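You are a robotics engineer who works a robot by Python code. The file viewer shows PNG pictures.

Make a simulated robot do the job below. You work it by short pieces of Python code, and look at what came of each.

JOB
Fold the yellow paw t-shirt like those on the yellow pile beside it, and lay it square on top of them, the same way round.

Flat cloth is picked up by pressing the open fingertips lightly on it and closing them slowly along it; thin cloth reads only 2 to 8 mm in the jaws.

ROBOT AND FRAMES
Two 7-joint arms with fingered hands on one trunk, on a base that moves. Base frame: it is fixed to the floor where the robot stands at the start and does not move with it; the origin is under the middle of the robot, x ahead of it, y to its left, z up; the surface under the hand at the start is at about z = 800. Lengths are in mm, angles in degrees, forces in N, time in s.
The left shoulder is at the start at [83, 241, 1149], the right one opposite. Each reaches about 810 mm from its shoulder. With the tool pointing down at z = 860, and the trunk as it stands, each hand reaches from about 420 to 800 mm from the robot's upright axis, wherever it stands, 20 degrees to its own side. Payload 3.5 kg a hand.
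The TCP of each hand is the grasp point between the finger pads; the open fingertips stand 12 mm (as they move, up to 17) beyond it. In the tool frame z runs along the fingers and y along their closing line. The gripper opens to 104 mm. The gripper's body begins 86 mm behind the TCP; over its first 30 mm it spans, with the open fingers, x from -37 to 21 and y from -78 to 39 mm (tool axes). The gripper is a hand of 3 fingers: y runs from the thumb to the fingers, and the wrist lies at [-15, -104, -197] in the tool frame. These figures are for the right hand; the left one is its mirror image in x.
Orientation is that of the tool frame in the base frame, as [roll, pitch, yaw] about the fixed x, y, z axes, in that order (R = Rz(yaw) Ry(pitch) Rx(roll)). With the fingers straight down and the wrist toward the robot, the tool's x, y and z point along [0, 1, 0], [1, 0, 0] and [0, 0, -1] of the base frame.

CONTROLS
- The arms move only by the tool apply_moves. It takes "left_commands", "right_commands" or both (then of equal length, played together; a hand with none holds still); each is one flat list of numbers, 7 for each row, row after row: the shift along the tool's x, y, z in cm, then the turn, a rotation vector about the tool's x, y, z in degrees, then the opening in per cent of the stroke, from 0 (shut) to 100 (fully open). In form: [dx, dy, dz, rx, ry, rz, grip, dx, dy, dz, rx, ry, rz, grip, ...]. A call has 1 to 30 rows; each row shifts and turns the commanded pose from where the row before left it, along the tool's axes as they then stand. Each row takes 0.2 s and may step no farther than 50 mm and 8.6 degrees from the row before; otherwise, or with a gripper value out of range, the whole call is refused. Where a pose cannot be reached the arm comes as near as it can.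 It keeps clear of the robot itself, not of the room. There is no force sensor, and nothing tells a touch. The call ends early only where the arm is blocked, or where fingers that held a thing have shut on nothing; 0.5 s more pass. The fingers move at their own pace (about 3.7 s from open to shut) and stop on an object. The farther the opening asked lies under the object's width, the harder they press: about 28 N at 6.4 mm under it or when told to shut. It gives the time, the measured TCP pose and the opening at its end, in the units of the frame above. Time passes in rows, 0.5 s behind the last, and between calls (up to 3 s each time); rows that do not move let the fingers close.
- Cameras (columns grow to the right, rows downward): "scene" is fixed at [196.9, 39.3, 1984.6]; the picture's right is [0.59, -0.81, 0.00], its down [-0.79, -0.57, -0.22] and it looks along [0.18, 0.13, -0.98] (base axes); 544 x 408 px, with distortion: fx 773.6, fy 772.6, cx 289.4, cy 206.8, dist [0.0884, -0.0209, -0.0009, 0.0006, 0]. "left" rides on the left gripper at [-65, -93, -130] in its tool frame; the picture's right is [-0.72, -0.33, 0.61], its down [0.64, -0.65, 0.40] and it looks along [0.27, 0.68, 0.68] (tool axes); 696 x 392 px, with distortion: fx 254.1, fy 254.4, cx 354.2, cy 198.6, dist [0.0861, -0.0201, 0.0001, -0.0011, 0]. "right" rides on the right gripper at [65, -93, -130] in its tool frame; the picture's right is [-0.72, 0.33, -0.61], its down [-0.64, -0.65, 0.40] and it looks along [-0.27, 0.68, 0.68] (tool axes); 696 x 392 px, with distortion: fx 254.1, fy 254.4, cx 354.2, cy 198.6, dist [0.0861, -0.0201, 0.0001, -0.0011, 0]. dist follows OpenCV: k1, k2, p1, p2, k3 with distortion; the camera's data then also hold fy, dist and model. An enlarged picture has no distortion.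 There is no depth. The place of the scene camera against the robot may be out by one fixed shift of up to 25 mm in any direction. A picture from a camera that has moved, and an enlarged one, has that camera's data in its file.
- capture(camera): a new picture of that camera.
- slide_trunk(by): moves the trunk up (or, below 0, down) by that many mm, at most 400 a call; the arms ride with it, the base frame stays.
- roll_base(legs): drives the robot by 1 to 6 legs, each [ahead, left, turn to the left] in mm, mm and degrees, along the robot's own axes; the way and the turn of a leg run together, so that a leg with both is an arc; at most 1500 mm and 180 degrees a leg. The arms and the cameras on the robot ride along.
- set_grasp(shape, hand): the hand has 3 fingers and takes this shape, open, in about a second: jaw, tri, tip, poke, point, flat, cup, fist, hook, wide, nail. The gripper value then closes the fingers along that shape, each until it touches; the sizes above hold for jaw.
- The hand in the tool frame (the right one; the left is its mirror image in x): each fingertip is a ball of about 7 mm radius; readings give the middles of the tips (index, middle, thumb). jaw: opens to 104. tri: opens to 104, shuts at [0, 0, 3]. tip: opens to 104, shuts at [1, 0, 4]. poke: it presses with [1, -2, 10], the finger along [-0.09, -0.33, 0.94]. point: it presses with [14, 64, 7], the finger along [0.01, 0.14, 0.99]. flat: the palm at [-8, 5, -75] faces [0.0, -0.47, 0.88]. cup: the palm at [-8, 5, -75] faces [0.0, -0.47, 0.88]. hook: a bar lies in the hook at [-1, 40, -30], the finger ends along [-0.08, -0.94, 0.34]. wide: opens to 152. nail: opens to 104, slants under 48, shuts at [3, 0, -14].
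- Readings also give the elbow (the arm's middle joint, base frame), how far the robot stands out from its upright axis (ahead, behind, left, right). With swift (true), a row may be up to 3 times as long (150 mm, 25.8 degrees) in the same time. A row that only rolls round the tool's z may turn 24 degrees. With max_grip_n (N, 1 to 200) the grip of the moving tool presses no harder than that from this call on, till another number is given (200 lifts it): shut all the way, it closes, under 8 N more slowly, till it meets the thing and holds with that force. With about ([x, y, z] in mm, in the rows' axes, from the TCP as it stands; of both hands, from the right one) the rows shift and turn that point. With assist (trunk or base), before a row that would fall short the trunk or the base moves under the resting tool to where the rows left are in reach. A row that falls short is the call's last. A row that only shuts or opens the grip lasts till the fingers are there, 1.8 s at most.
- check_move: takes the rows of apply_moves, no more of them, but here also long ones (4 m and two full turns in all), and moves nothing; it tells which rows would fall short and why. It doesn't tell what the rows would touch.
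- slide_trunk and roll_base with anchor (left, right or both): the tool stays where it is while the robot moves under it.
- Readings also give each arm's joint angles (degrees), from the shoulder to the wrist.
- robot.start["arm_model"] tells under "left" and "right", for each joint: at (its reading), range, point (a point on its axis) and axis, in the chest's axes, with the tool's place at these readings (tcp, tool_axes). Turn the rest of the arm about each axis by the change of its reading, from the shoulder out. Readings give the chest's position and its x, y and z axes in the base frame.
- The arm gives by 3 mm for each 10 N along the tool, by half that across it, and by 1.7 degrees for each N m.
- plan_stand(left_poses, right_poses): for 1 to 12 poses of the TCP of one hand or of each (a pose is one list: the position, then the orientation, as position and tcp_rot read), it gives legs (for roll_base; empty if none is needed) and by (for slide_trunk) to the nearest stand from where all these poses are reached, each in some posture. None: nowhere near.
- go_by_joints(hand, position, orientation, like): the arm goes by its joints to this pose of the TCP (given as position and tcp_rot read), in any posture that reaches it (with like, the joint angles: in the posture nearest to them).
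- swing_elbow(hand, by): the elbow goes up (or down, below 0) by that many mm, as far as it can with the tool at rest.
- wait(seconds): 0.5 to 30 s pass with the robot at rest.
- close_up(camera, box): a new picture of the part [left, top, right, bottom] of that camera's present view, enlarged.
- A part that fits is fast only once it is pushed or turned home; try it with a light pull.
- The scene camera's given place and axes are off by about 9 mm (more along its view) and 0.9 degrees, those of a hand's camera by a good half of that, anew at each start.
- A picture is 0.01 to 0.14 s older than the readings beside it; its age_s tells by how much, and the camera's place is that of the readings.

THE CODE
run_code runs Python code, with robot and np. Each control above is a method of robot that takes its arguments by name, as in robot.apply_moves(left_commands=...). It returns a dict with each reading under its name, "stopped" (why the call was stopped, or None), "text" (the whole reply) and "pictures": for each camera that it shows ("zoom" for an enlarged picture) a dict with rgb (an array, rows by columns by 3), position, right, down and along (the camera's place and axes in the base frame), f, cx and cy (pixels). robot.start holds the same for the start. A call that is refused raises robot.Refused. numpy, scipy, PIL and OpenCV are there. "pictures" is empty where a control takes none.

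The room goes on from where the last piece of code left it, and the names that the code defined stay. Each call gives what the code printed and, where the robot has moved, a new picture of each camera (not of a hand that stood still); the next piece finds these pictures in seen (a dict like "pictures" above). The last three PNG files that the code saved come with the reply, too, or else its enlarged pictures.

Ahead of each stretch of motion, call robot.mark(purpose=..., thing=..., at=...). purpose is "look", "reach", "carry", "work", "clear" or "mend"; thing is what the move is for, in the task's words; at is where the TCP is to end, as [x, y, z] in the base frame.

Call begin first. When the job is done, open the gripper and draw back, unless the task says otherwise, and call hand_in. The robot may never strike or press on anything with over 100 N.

Request:
begin()

```text
The code runs in /workdir/runs/start0.
clock: 0.0
left_position: [442.7, 325.9, 1050.7]
left_tcp_rot: [-180.0, 0.0, 90.0]
left_width: 103.7
left_shape: jaw
left_fingertips: [[-5.6, 57.4, 3.1], [10.9, 59.2, 3.9], [-0.1, -58.9, 1.4]]
left_joint angles: [61.5, 71.4, -22.6, 131.3, 71.6, -96.5, 46.2]
left_elbow: [183.0, 523.0, 1103.0]
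right_position: [469.4, -56.5, 1123.2]
right_tcp_rot: [-180.0, 0.0, 89.9]
right_width: 103.5
right_shape: jaw
right_fingertips: [[5.8, 58.0, 3.2], [-11.4, 58.9, 4.1], [0.2, -59.7, 2.4]]
right_joint angles: [123.6, 25.6, -81.4, 112.3, 79.8, -97.1, 85.2]
right_elbow: [341.0, -345.0, 1266.0]
trunk travel left (down, up): [-246.0, 508.0]
robot x, y, heading: [4.9, 0.1, -0.0]
stands out: [540.0, 240.0, 600.0, 400.0]
chest position: [62.9, -0.0, 1152.2]
chest axes: [[0.9846, 0.0, -0.1746], [0.0, 1.0, 0.0], [0.1746, 0.0, 0.9846]]
at 0 s; pictures: scene, right, left
```

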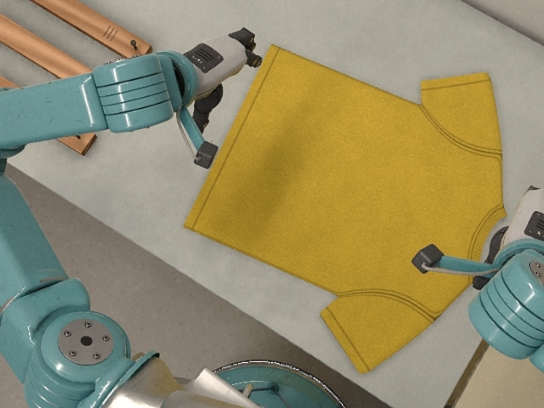

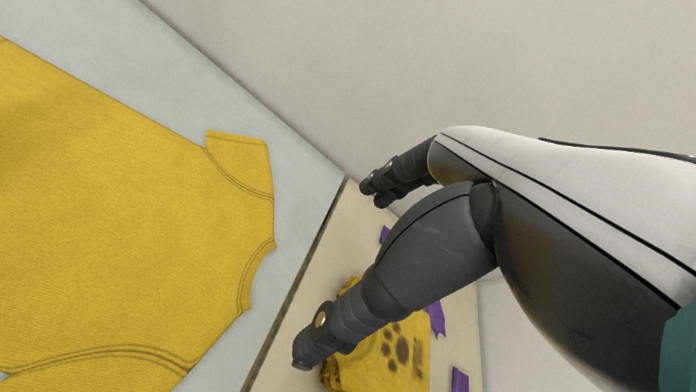

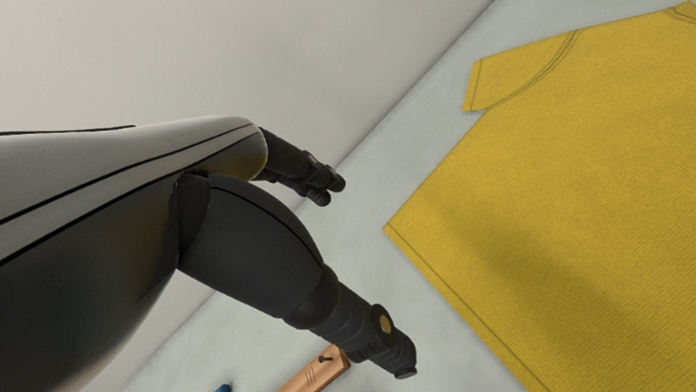

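```python
import numpy as np, cv2, json
from PIL import Image
S=robot.start
print(S.keys())
for k,v in S['pictures'].items():
    print(k,{a:(b if a!='rgb' else b.shape) for a,b in v.items()})
print(json.dumps(S['arm_model'],default=str))
for k,v in S['pictures'].items():
    Image.fromarray(v['rgb']).resize((v['rgb'].shape[1]*2,v['rgb'].shape[0]*2),Image.LANCZOS).save(f's_{k}.png')
```

```text
dict_keys(['stopped', 'text', 'clock', 'left_position', 'left_tcp_rot', 'left_width', 'left_shape', 'left_fingertips', 'left_joint angles', 'left_elbow', 'right_position', 'right_tcp_rot', 'right_width', 'right_shape', 'right_fingertips', 'right_joint angles', 'right_elbow', 'trunk travel left (down, up)', 'robot x, y, heading', 'stands out', 'chest position', 'chest axes', 'pictures', 'arm_model'])
scene {'position': array([ 196.9,   39.3, 1984.6]), 'right': array([ 0.5852, -0.8109,  0.    ]), 'down': array([-0.7909, -0.5707, -0.2209]), 'along': array([ 0.1791,  0.1293, -0.9753]), 'f': 773.6, 'cx': 289.4, 'cy': 206.8, 'fy': 772.6, 'dist': array([ 0.0884, -0.0209, -0.0009,  0.0006,  0.    ]), 'model': 'radial', 'age_s': 0.105, 'rgb': (408, 544, 3)}
right {'position': array([ 376.6,    9.2, 1252.4]), 'right': array([ 0.3242, -0.7193,  0.6145]), 'down': array([-0.6537, -0.6399, -0.4041]), 'along': array([ 0.6838, -0.2706, -0.6776]), 'f': 254.1, 'cx': 354.2, 'cy': 198.6, 'fy': 254.4, 'dist': array([ 0.0861, -0.0201,  0.0001, -0.0011,  0.    ]), 'model': 'radial', 'age_s': 0.069, 'rgb': (392, 696, 3)}
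left {'position': array([ 350. ,  261.9, 1181.6]), 'right': array([-0.3268, -0.719 , -0.6134]), 'down': array([-0.6519,  0.6414, -0.4046]), 'along': array([ 0.6843,  0.2676, -0.6783]), 'f': 254.1, 'cx': 354.2, 'cy': 198.6, 'fy': 254.4, 'dist': array([ 0.0861, -0.0201,  0.0001, -0.0011,  0.    ]), 'model': 'radial', 'age_s': 0.09, 'rgb': (392, 696, 3)}
{"left": {"at": [61.47, 71.36, -22.59, 131.33, 71.63, -96.46, 46.24], "range": [[-66.0, 170.0], [-23.0, 147.0], [-147.0, 147.0], [2.0, 144.0], [-164.0, 164.0], [-115.0, 115.0], [-172.0, 172.0]], "point": [[20.0, 173.5, 0.0], [20.0, 240.5, 0.0], [45.4, 326.3, -13.8], [126.6, 522.8, -27.7], [181.4, 476.9, 32.7], [254.5, 341.0, 142.4], [294.7, 341.0, 104.9]], "axis": [[0.0, -1.0, 0.0], [0.4776, 0.0, 0.8786], [-0.2808, -0.9475, 0.1527], [0.5852, -0.2951, -0.7553], [-0.3858, 0.7179, -0.5795], [-0.4924, -0.6914, -0.5287], [-0.7318, 0.0001, 0.6815]], "slides": [false, false, false, false, false, false, false], "tcp": [391.7, 325.9, -33.6], "tool_axes": [[0.0003, 1.0, 0.0003], [0.9847, -0.0004, 0.1744], [0.1744, 0.0002, -0.9847]]}, "right": {"at": [123.62, 25.55, -81.38, 112.31, 79.75, -97.11, 85.24], "range": [[-66.0, 170.0], [-23.0, 147.0], [-147.0, 147.0], [2.0, 144.0], [-164.0, 164.0], [-115.0, 115.0], [-172.0, 172.0]], "point": [[20.0, -173.5, 0.0], [20.0, -240.5, 0.0], [88.0, -279.6, 45.2], [254.4, -345.0, 161.0], [274.3, -258.6, 191.1], [268.0, -71.4, 218.4], [308.3, -71.5, 181.0]], "axis": [[0.0, -1.0, 0.0], [0.5537, 0.0, -0.8327], [0.7512, -0.4314, 0.4995], [-0.6013, -0.1353, 0.7875], [-0.0335, 0.989, 0.1443], [0.6786, -0.0835, 0.7297], [0.7322, -0.001, -0.681]], "slides": [false, false, false, false, false, false, false], "tcp": [405.4, -56.5, 42.5], "tool_axes": [[0.0011, 1.0, -0.0003], [0.9846, -0.001, 0.1749], [0.1749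, -0.0005, -0.9846]]}}
at 0 s; pictures: s_scene.png, s_right.png, s_left.png
```

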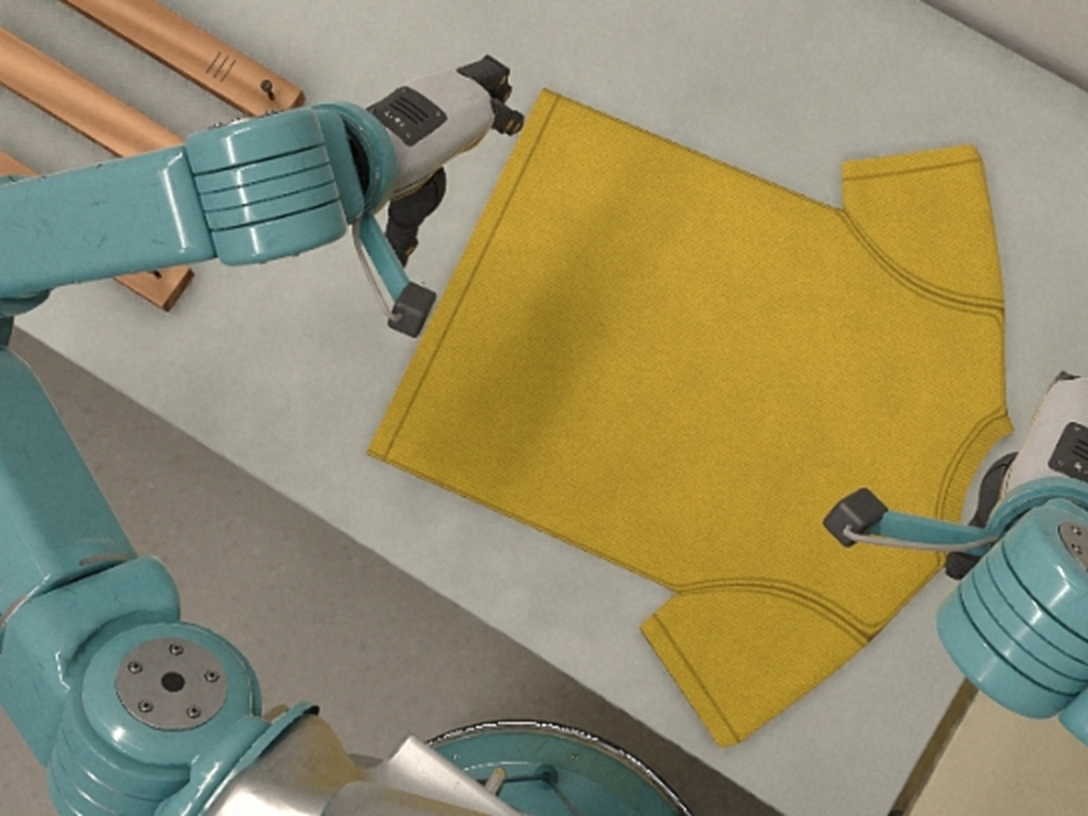

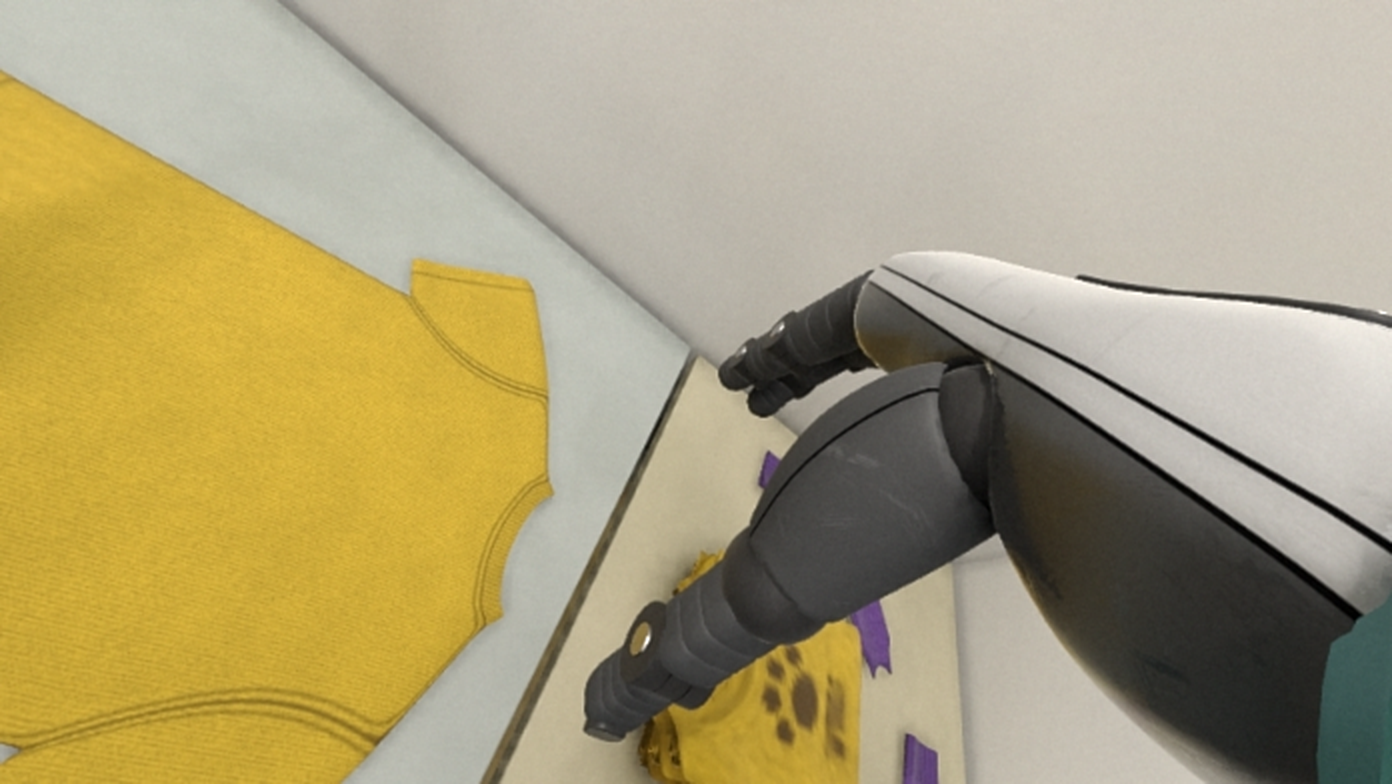

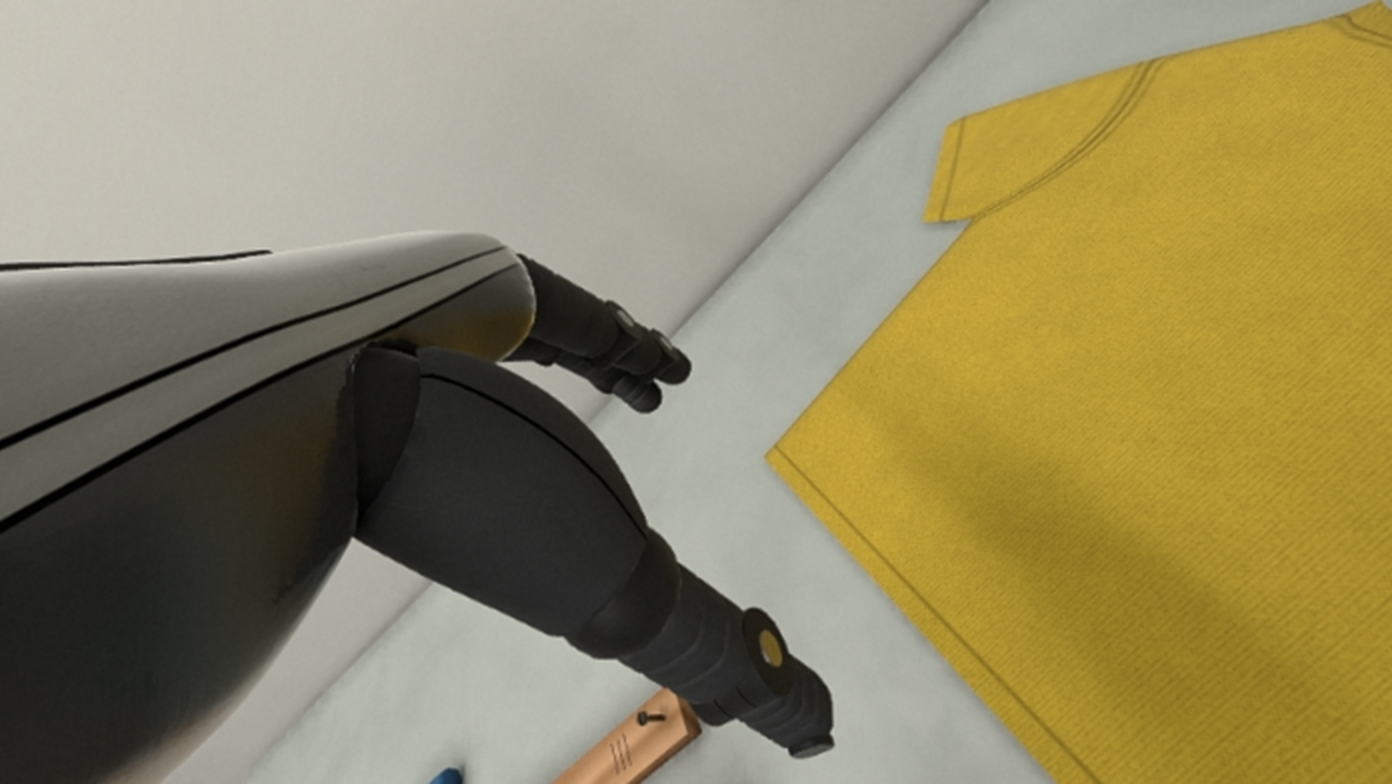

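```python
from scipy.spatial.transform import Rotation as Rot
def camRK(p):
    R=np.array([p['right'],p['down'],p['along']],float)
    K=np.array([[p['f'],0,p['cx']],[0,p.get('fy',p['f']),p['cy']],[0,0,1]],float)
    d=np.array(p.get('dist',np.zeros(5)) if p.get('dist',None) is not None else np.zeros(5),float)
    return R,K,d
def proj(p,X):
    R,K,d=camRK(p); X=np.atleast_2d(np.array(X,float))
    c=(X-np.array(p['position']))@R.T
    x=c[:,0]/c[:,2]; y=c[:,1]/c[:,2]; r2=x*x+y*y
    k=1+d[0]*r2+d[1]*r2*r2+d[4]*r2**3
    xd=x*k+2*d[2]*x*y+d[3]*(r2+2*x*x); yd=y*k+d[2]*(r2+2*y*y)+2*d[3]*x*y
    uv=np.stack([K[0,0]*xd+K[0,2],K[1,1]*yd+K[1,2]],1)
    uv[(c[:,2]<=1)|(r2>3.3)]=-1e4
    return uv
def ray(p,uv):
    R,K,d=camRK(p)
    n=cv2.undistortPointsIter(np.array(uv,float).reshape(-1,1,2),K,d,None,None,(cv2.TERM_CRITERIA_COUNT|cv2.TERM_CRITERIA_EPS,100,1e-9)).reshape(-1,2)
    v=np.c_[n,np.ones(len(n))]@R
    return v/np.linalg.norm(v,axis=1)[:,None]
def onz(p,uv,z=800):
    v=ray(p,uv); o=np.array(p['position'],float)
    return o+v*((z-o[2])/v[:,2])[:,None]
def tri(ps,uvs):
    A=np.zeros((3,3));b=np.zeros(3);L=[]
    for p,uv in zip(ps,uvs):
        v=ray(p,uv)[0];o=np.array(p['position'],float);M=np.eye(3)-np.outer(v,v);A+=M;b+=M@o;L.append((M,o))
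    X=np.linalg.solve(A,b)
    return X,[np.linalg.norm(M@(X-o)) for M,o in L]
def top(p,z=800,xr=(150,850),yr=(-700,550),s=1.0,grid=50,name=None,pts=None):
    xs=np.arange(xr[1],xr[0],-1/s); ys=np.arange(yr[1],yr[0],-1/s)
    X,Y=np.meshgrid(xs,ys,indexing='ij')
    uv=proj(p,np.c_[X.ravel(),Y.ravel(),np.full(X.size,z)]).astype(np.float32)
    im=cv2.remap(p['rgb'],uv[:,0].reshape(X.shape),uv[:,1].reshape(X.shape),cv2.INTER_CUBIC)
    im=np.ascontiguousarray(im)
    if grid:
        ov=im.copy()
        for x in range(int(np.ceil(xr[0]/grid))*grid,xr[1],grid):
            r=int(round((xr[1]-x)*s)); cv2.line(ov,(0,r),(im.shape[1],r),(0,0,255),1); cv2.putText(im,str(x),(2,r-2),0,0.4,(255,0,0),1);cv2.putText(ov,str(x),(2,r-2),0,0.4,(255,0,0),1)
        for y in range(int(np.ceil(yr[0]/grid))*grid,yr[1],grid):
            c=int(round((yr[1]-y)*s)); cv2.line(ov,(c,0),(c,im.shape[0]),(0,0,255),1); cv2.putText(im,str(y),(c+2,12),0,0.4,(255,0,0),1);cv2.putText(ov,str(y),(c+2,12),0,0.4,(255,0,0),1)
        im=cv2.addWeighted(im,0.75,ov,0.25,0)
    if pts is not None:
        for q in pts: cv2.circle(im,(int(round((yr[1]-q[1])*s)),int(round((xr[1]-q[0])*s))),3,(255,0,0),-1)
    if name: Image.fromarray(im).save(name)
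    return im
P0=S['pictures']
top(P0['scene'],name='t_scene.png');top(P0['right'],name='t_right.png')
z=robot.close_up(camera='right',box=[290,200,500,392])
zp=z['pictures']['zoom'];print({a:(b if a!='rgb' else b.shape) for a,b in zp.items()})
Image.fromarray(zp['rgb']).save('z.png')
```

```text
{'position': array([ 376.6,    9.2, 1252.4]), 'right': array([ 0.3242, -0.7193,  0.6145]), 'down': array([-0.6537, -0.6399, -0.4041]), 'along': array([ 0.6838, -0.2706, -0.6776]), 'f': 537.6, 'cx': 264.7, 'cy': -2.9, 'age_s': 0.069, 'rgb': (390, 696, 3)}
at 0 s; pictures: t_scene.png, t_right.png, z.png
```

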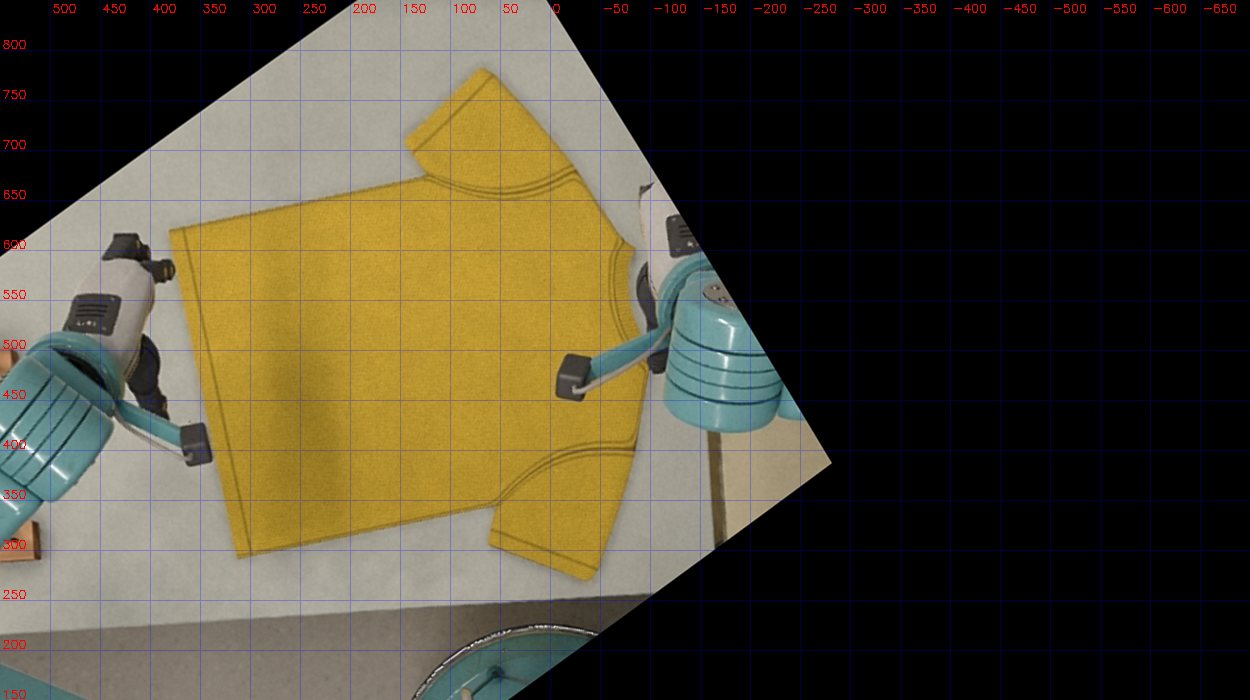

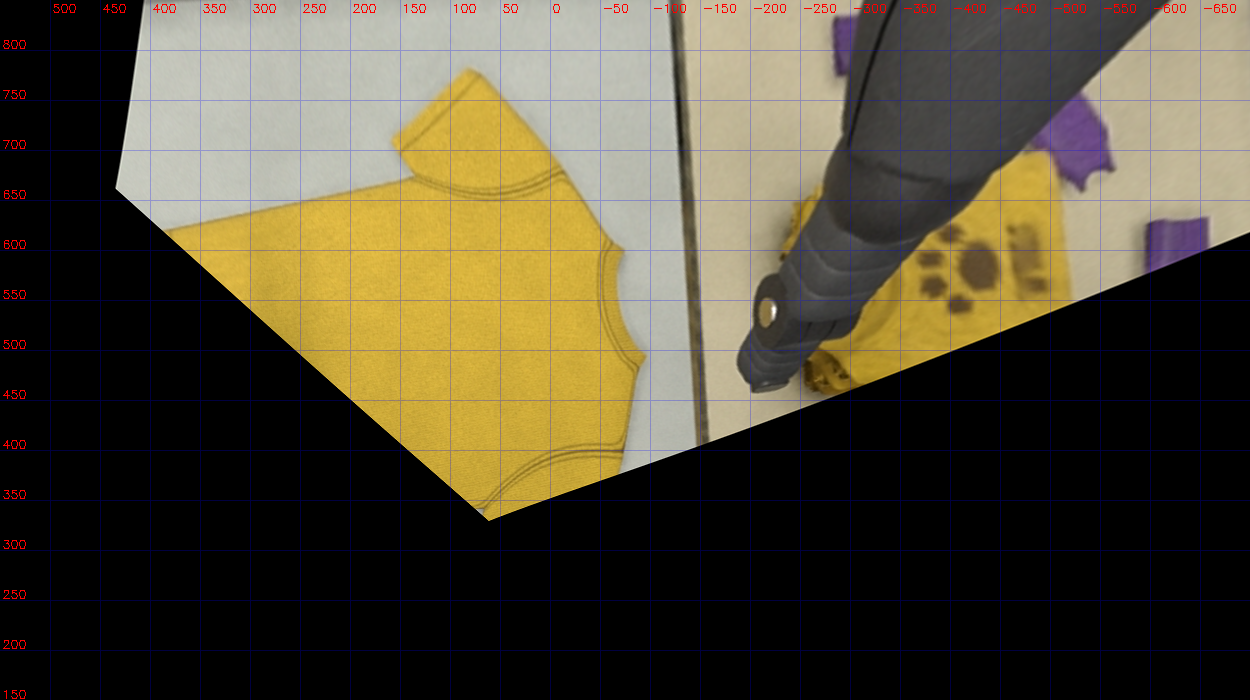

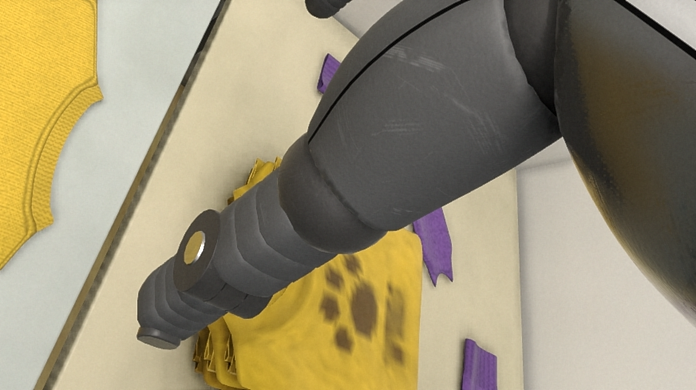

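```python
sc,rc,lc=P0['scene'],P0['right'],P0['left']
pts={'hemFar':[(sc,(272.3,44.3)),(lc,(382.5,228.5))],
'pitFar':[(sc,(421,104)),(lc,(486,111)),(rc,(205,147.5))],
'slvFarLow':[(sc,(421,80.5)),(lc,(461.5,110)),(rc,(206.5,129.5))],
'slvFarUp':[(sc,(488.5,72.5)),(lc,(474,62)),(rc,(265,139.5))],
'colFar':[(sc,(507,216)),(rc,(276.5,247))]}
for k,v in pts.items():
    X,e=tri([a for a,b in v],[b for a,b in v]); print(k,X.round(1),np.round(e,1),[onz(a,b)[0,:2].round(1) for a,b in v])
print(tri([lc,rc],[(486,111),(205,147.5)]),tri([lc,rc],[(461.5,110),(206.5,129.5)]),tri([lc,rc],[(474,62),(265,139.5)]))
top(lc,name='t_left.png',xr=(150,1000),yr=(-300,900))
top(rc,name='t_right.png',xr=(150,1100),yr=(-800,500))
z=robot.close_up(camera='right',box=[300,320,440,392])
Image.fromarray(z['pictures']['zoom']['rgb']).save('z.png')
```

```text
hemFar [615.3 379.8 812.7] [4. 4.] [array([620. , 379.3]), array([624.7, 388.3])]
pitFar [668.3 127.4 814. ] [5.  0.6 4.4] [array([676.4, 123.9]), array([680.2, 122.9]), array([675.3, 135.1])]
slvFarLow [697.7 148.7 821.5] [5.  1.8 5.2] [array([709.7, 146.3]), array([720.7, 142.6]), array([708.7, 158.6])]
slvFarUp [772.6  71.3 818.7] [6.5 0.8 6.5] [array([784.1,  65.5]), array([795.5,  61.5]), array([785.8,  79.8])]
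colFar [616.2 -86.2 761. ] [5.2 5.2] [array([600.4, -86.6]), array([599.5, -74.4])]
(array([663.08630309, 129.91271722, 819.21039116]), [np.float64(0.3726446384013965), np.float64(0.3726446384014699)]) (array([691.65752223, 150.82592599, 826.84653922]), [np.float64(2.2025355215231786), np.float64(2.2025355215232603)]) (array([762.30819273,  75.92723574, 827.29615839]), [np.float64(0.9241382021920096), np.float64(0.9241382021921095)])
at 0 s; pictures: t_left.png, t_right.png, z.png
```

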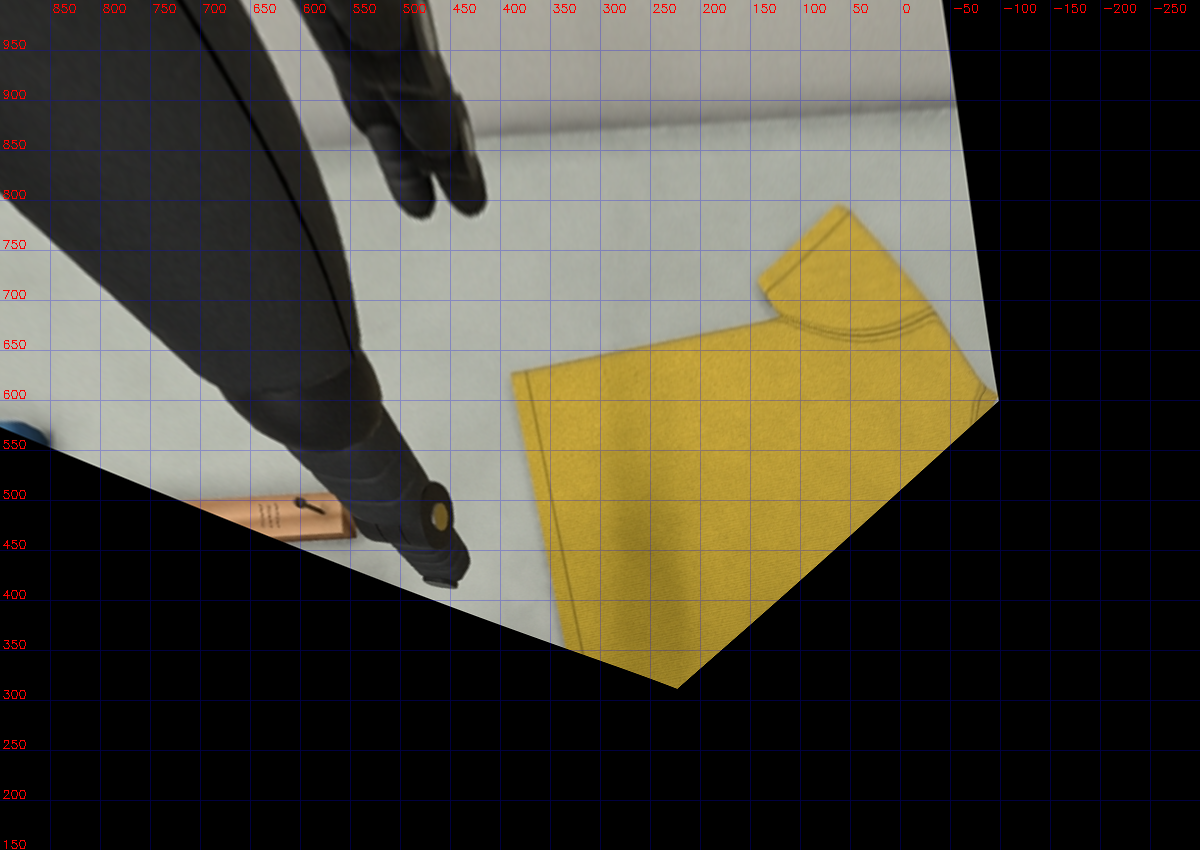

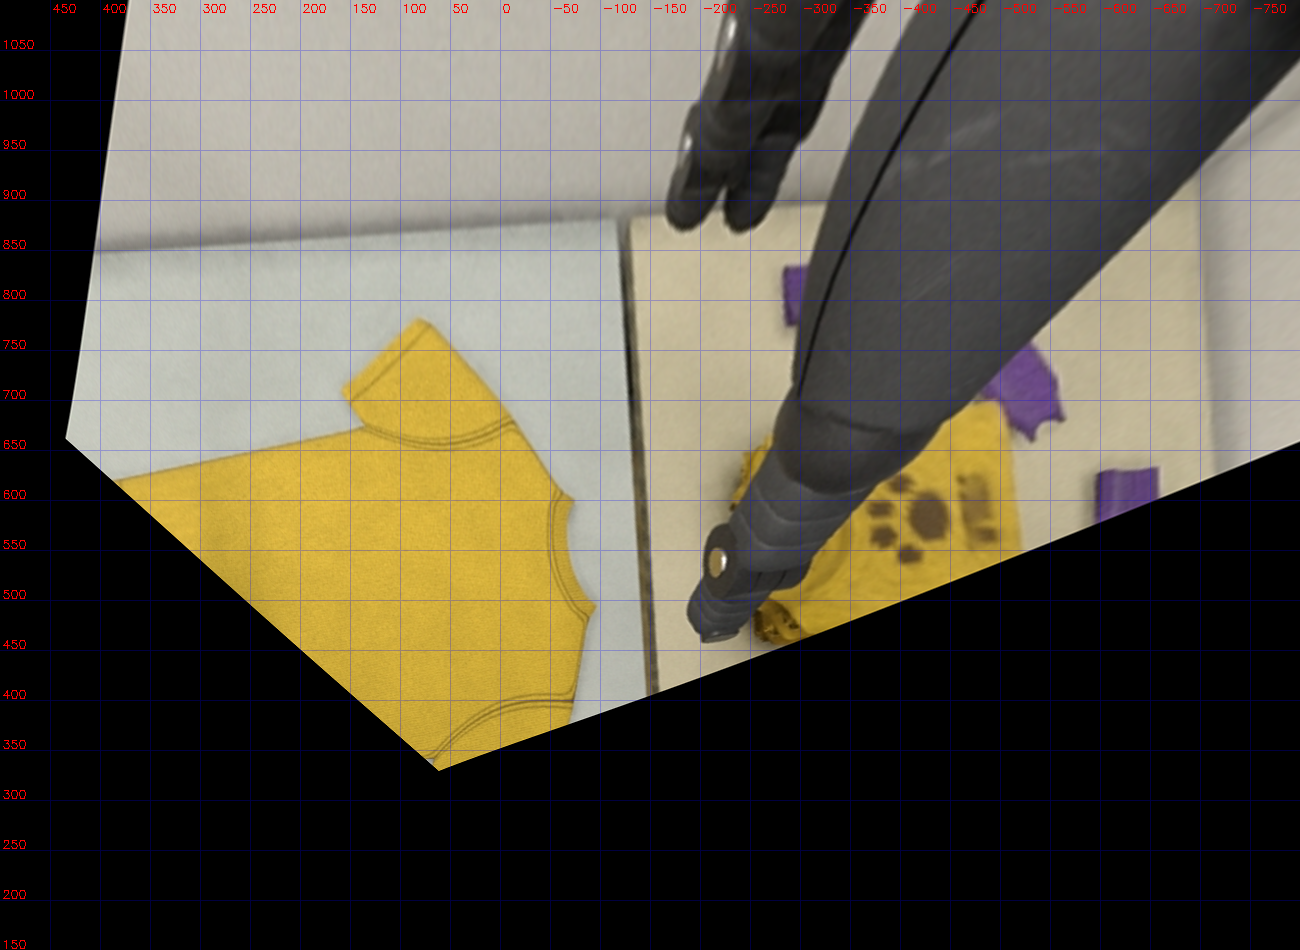

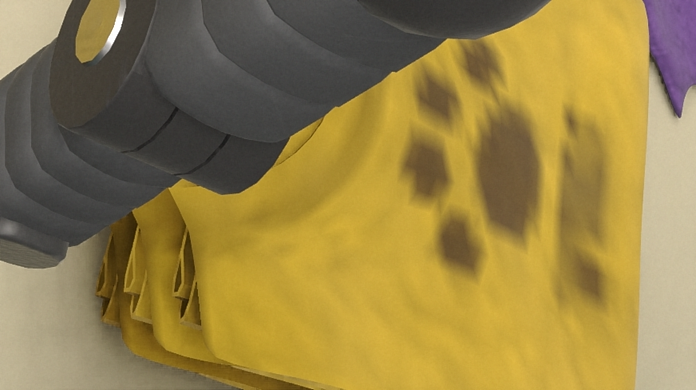

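```python
from scipy.spatial.transform import Slerp
def Rof(rpy): return Rot.from_euler('xyz',rpy,degrees=True)
def down(yaw=90): return Rof([180,0,yaw])
cmd={h:[np.array(S[h+'_position'],float),Rof(S[h+'_tcp_rot']),100.] for h in('left','right')}
last=S
def rows_from(h,poses,start=None):
    p,R=(cmd[h][0],cmd[h][1]) if start is None else start
    out=[]
    for q,Q,g in poses:
        q=np.array(q,float)
        d=R.inv().apply(q-p)/10; rv=(R.inv()*Q).as_rotvec(degrees=True)
        out+= [float(x) for x in d]+[float(x) for x in rv]+[float(g)]
        p,R=q,Q
    return out
def ease(n):
    t=np.arange(1,n+1)/n
    return 0.5*t+0.5*(3*t*t-2*t**3)
def line(a,b,n=None,step=36,rstep=6.3):
    p,R,g=a; q,Q,g2=b; p=np.array(p,float);q=np.array(q,float)
    if n is None: n=max(1,int(np.ceil(max(np.linalg.norm(q-p)/step,np.degrees((R.inv()*Q).magnitude())/rstep))))
    sl=Slerp([0,1],Rot.concatenate([R,Q]))
    return [(p+(q-p)*t,sl(min(t,1.0)),g+(g2-g)*t) for t in ease(n)]
def rep(r):
    global last
    last=r
    print('t',r['clock'],'stopped',r['stopped'])
    for h in('left','right'):
        print(' ',h,r[h+'_position'],r[h+'_tcp_rot'],'w',r[h+'_width'],'err',(np.array(r[h+'_position'])-cmd[h][0]).round(1),'q',r[h+'_joint angles'],'elb',r[h+'_elbow'])
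    print('  base',r['robot x, y, heading'],'chest',r['chest position'])
def go(left=None,right=None,quiet=False,**kw):
    n=max(len(left or []),len(right or []))
    L={'left':left,'right':right}
    for h in L:
        if L[h]: L[h]=list(L[h])+[L[h][-1]]*(n-len(L[h]))
    for i in range(0,n,30):
        a={}
        for h in L:
            if L[h]: a[h+'_commands']=rows_from(h,L[h][i:i+30])
        r=robot.apply_moves(**a,**kw)
        for h in L:
            if L[h]:
                e=L[h][i:i+30][-1]; cmd[h]=[np.array(e[0],float),e[1],e[2]]
        if r['stopped']:
            print('STOP',r['text']); break
    if not quiet or r['stopped']: rep(r)
    else: globals()['last']=r
    return r
def chk(left=None,right=None):
    a={}
    if left: a['left_commands']=rows_from('left',left)
    if right: a['right_commands']=rows_from('right',right)
    r=robot.check_move(**a); print(r['text']); return r
camT={}
for h in('left','right'):
    c=P0[h];R=cmd[h][1]
    camT[h]=(R.inv().apply(c['position']-cmd[h][0]),[R.inv().apply(c[k]) for k in('right','down','along')])
def vcam(h,p,R):
    c=dict(P0[h]); c['position']=np.array(p)+R.apply(camT[h][0])
    for k,v in zip(('right','down','along'),camT[h][1]): c[k]=R.apply(v)
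    return c
box=np.array([[x,y,z] for z in(800,850) for x,y in[(450,-240),(660,-230),(660,-470),(450,-480)]])
ims=[]
cands=[([400,-340,1020],down(40)),([420,-380,1030],down(45)),([380,-360,1000],down(45)),([420,-330,1030],down(25))]
for p,R in cands:
    c=vcam('right',p,R);im=P0['right']['rgb'].copy();uv=proj(c,box).astype(np.int32)
    cv2.polylines(im,[uv[:4],uv[4:]],True,(255,0,0),2);ims.append(im);print(c['position'].round())
    chk(right=line(cmd['right'],(p,R,100)))
Image.fromarray(np.vstack([np.hstack(ims[:2]),np.hstack(ims[2:])])).save('v.png')
```

```text
[ 390. -227. 1149.]
every row is in reach
right fingertips at the last pose, as now bent (base frame): [[442.0, -381.0, 1017.0], [430.0, -392.0, 1016.0], [362.0, -295.0, 1018.0]]
[ 401. -268. 1159.]
every row is in reach
right fingertips at the last pose, as now bent (base frame): [[465.0, -417.0, 1027.0], [454.0, -430.0, 1026.0], [378.0, -339.0, 1028.0]]
[ 361. -248. 1129.]
right hand would fall short: row 8, 9 (row 8: joint 4 at its end (1 is at the shoulder); short by 13.0 mm and 2.0 degrees; the last pose is in reach with the trunk moved by 50.0 mm; with assist the robot looks for a place from which the rows are in reach)
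right fingertips at the last pose, as now bent (base frame): [[426.0, -397.0, 997.0], [414.0, -410.0, 996.0], [339.0, -318.0, 998.0]]
[ 440. -218. 1159.]
every row is in reach
right fingertips at the last pose, as now bent (base frame): [[450.0, -380.0, 1027.0], [435.0, -388.0, 1026.0], [395.0, -277.0, 1028.0]]
at 0 s; pictures: scene, v.png
```

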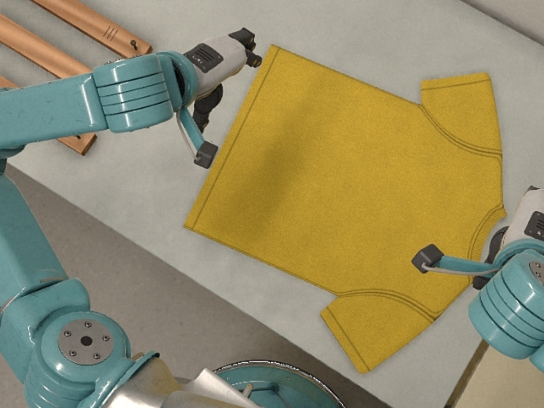

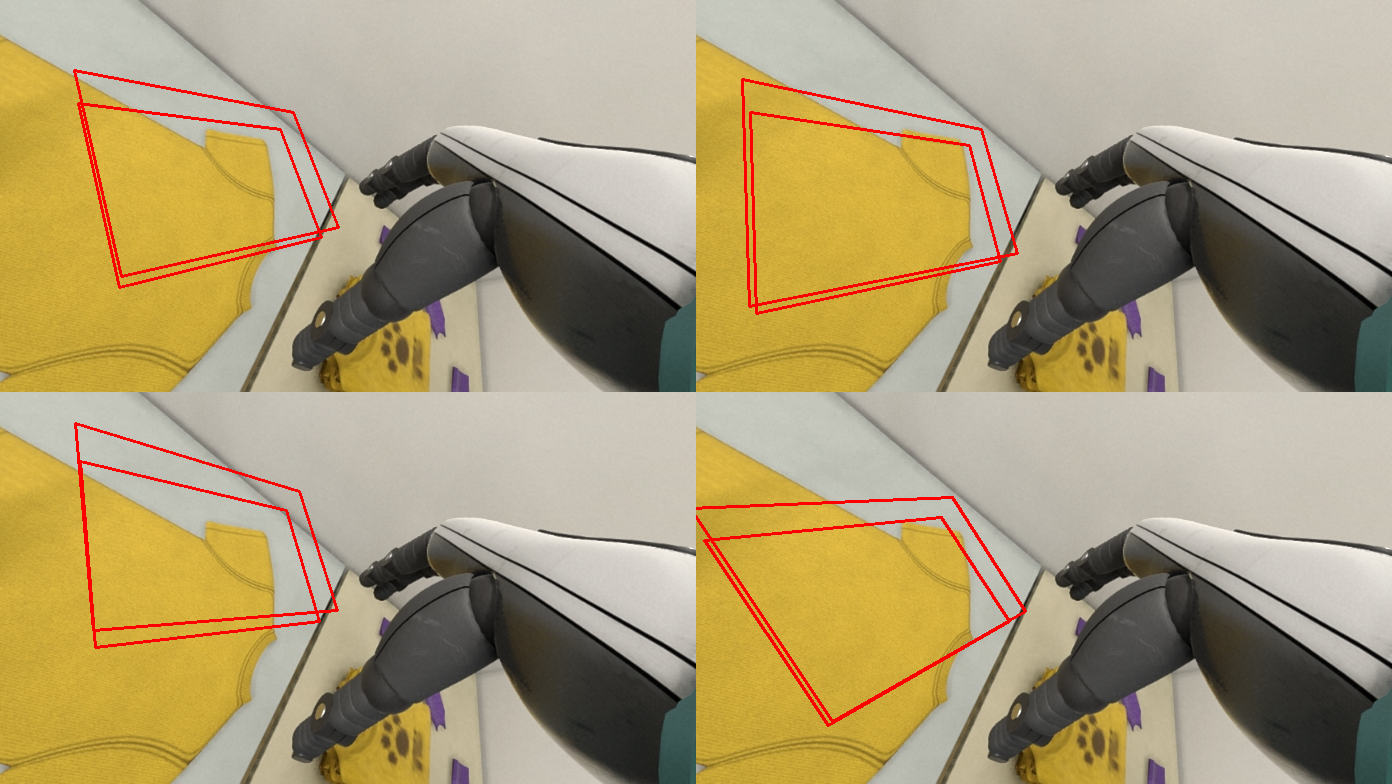

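```python
tgt=([420,-260,1010],down(30),100)
c=vcam('right',tgt[0],tgt[1]);print(c['position'],proj(c,box).round())
path=line(cmd['right'],tgt)
r=chk(right=path)
if 'every row' in r['text']:
    robot.mark(purpose='look',thing='yellow pile',at=tgt[0])
    r=go(right=path)
    P1=robot.capture(camera='right')['pictures']['right']
    top(P1,z=840,xr=(350,800),yr=(-600,-100),s=2,name='t.png')
    Image.fromarray(P1['rgb']).resize((1392,784),Image.LANCZOS).save('r.png')
```

```text
[ 430.30025192 -146.76469274 1139.2       ] [[216. 283.]
 [132. 126.]
 [298. 123.]
 [352. 219.]
 [230. 274.]
 [134.  97.]
 [311. 106.]
 [370. 209.]]
every row is in reach
right fingertips at the last pose, as now bent (base frame): [[455.0, -307.0, 1007.0], [440.0, -317.0, 1006.0], [391.0, -209.0, 1008.0]]
t 2.5 stopped None
  left [442.6, 326.0, 1050.6] [-180.0, 0.0, 90.0] w 103.7 err [-0.1  0.1 -0.1] q [61.5, 71.4, -22.6, 131.3, 71.6, -96.4, 46.2] elb [183.0, 523.0, 1103.0]
  right [420.7, -260.2, 1009.8] [179.9, -0.2, 30.0] w 103.7 err [ 0.7 -0.2 -0.2] q [135.5, 45.7, -116.0, 132.9, 84.5, -103.2, 139.6] elb [277.0, -438.0, 1271.0]
  base [4.9, 0.1, -0.0] chest [62.9, 0.1, 1152.2]
at 2 s; pictures: scene, right, t.png, r.png
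```

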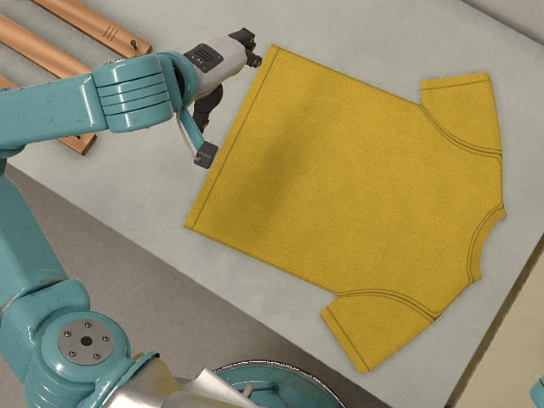

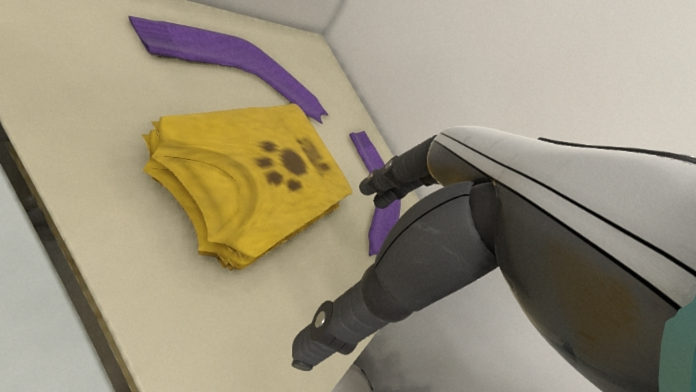

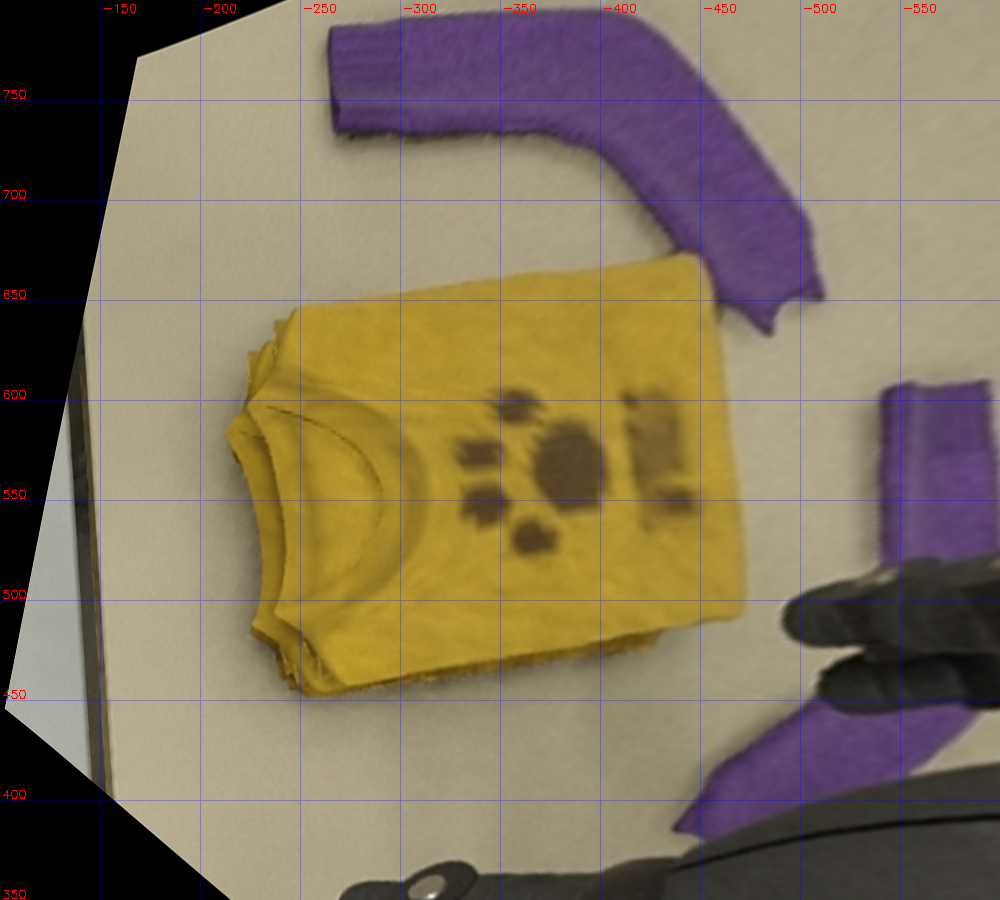

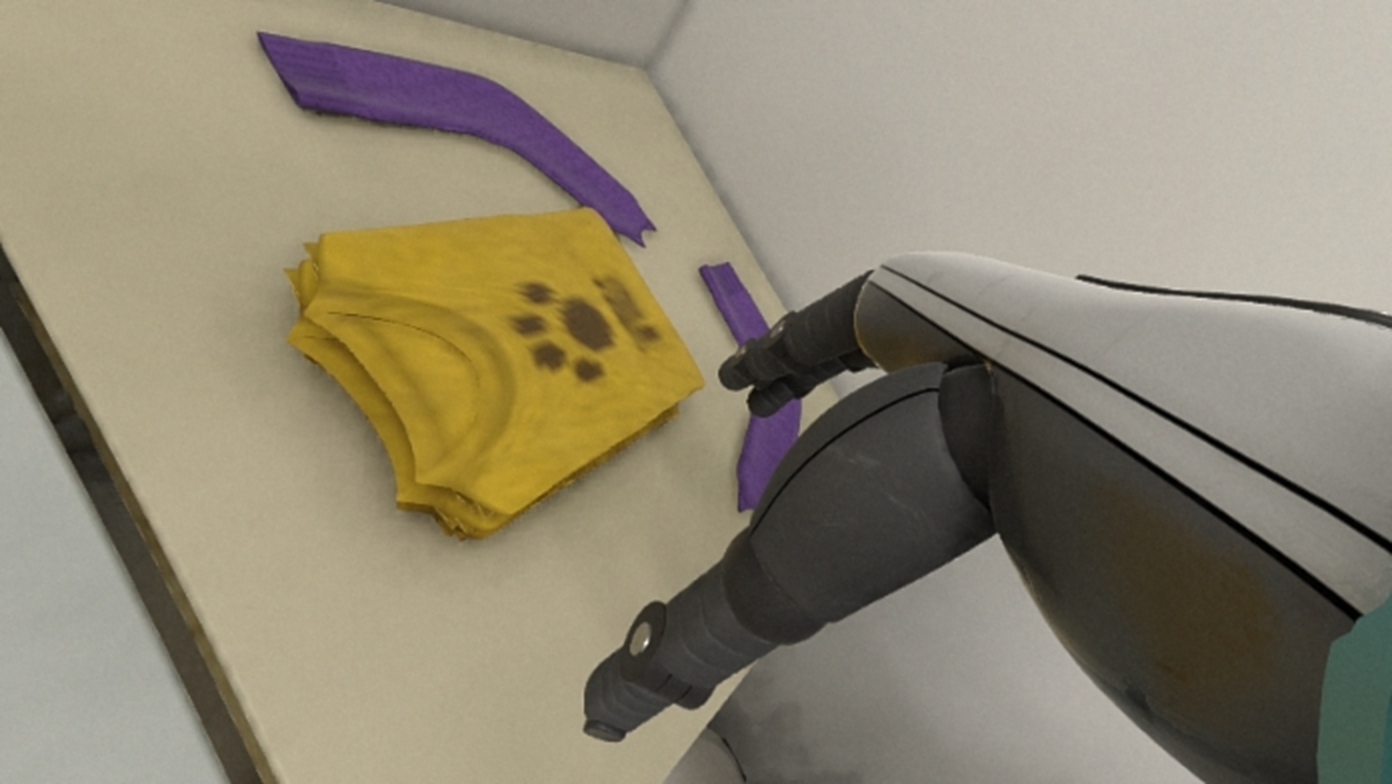

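```python
def zoom(cam,box,name=None,k=2):
    p=robot.close_up(camera=cam,box=box)['pictures']['zoom']
    if name: Image.fromarray(p['rgb']).resize((p['rgb'].shape[1]*k,p['rgb'].shape[0]*k),Image.LANCZOS).save(name)
    return p
Z1=zoom('right',[180,215,290,280],'z1.png')
Z2=zoom('right',[120,105,230,180],'z2.png')
Z3=zoom('right',[130,90,370,280],'z3.png')
```

```text
at 2 s; pictures: z1.png, z2.png, z3.png
```

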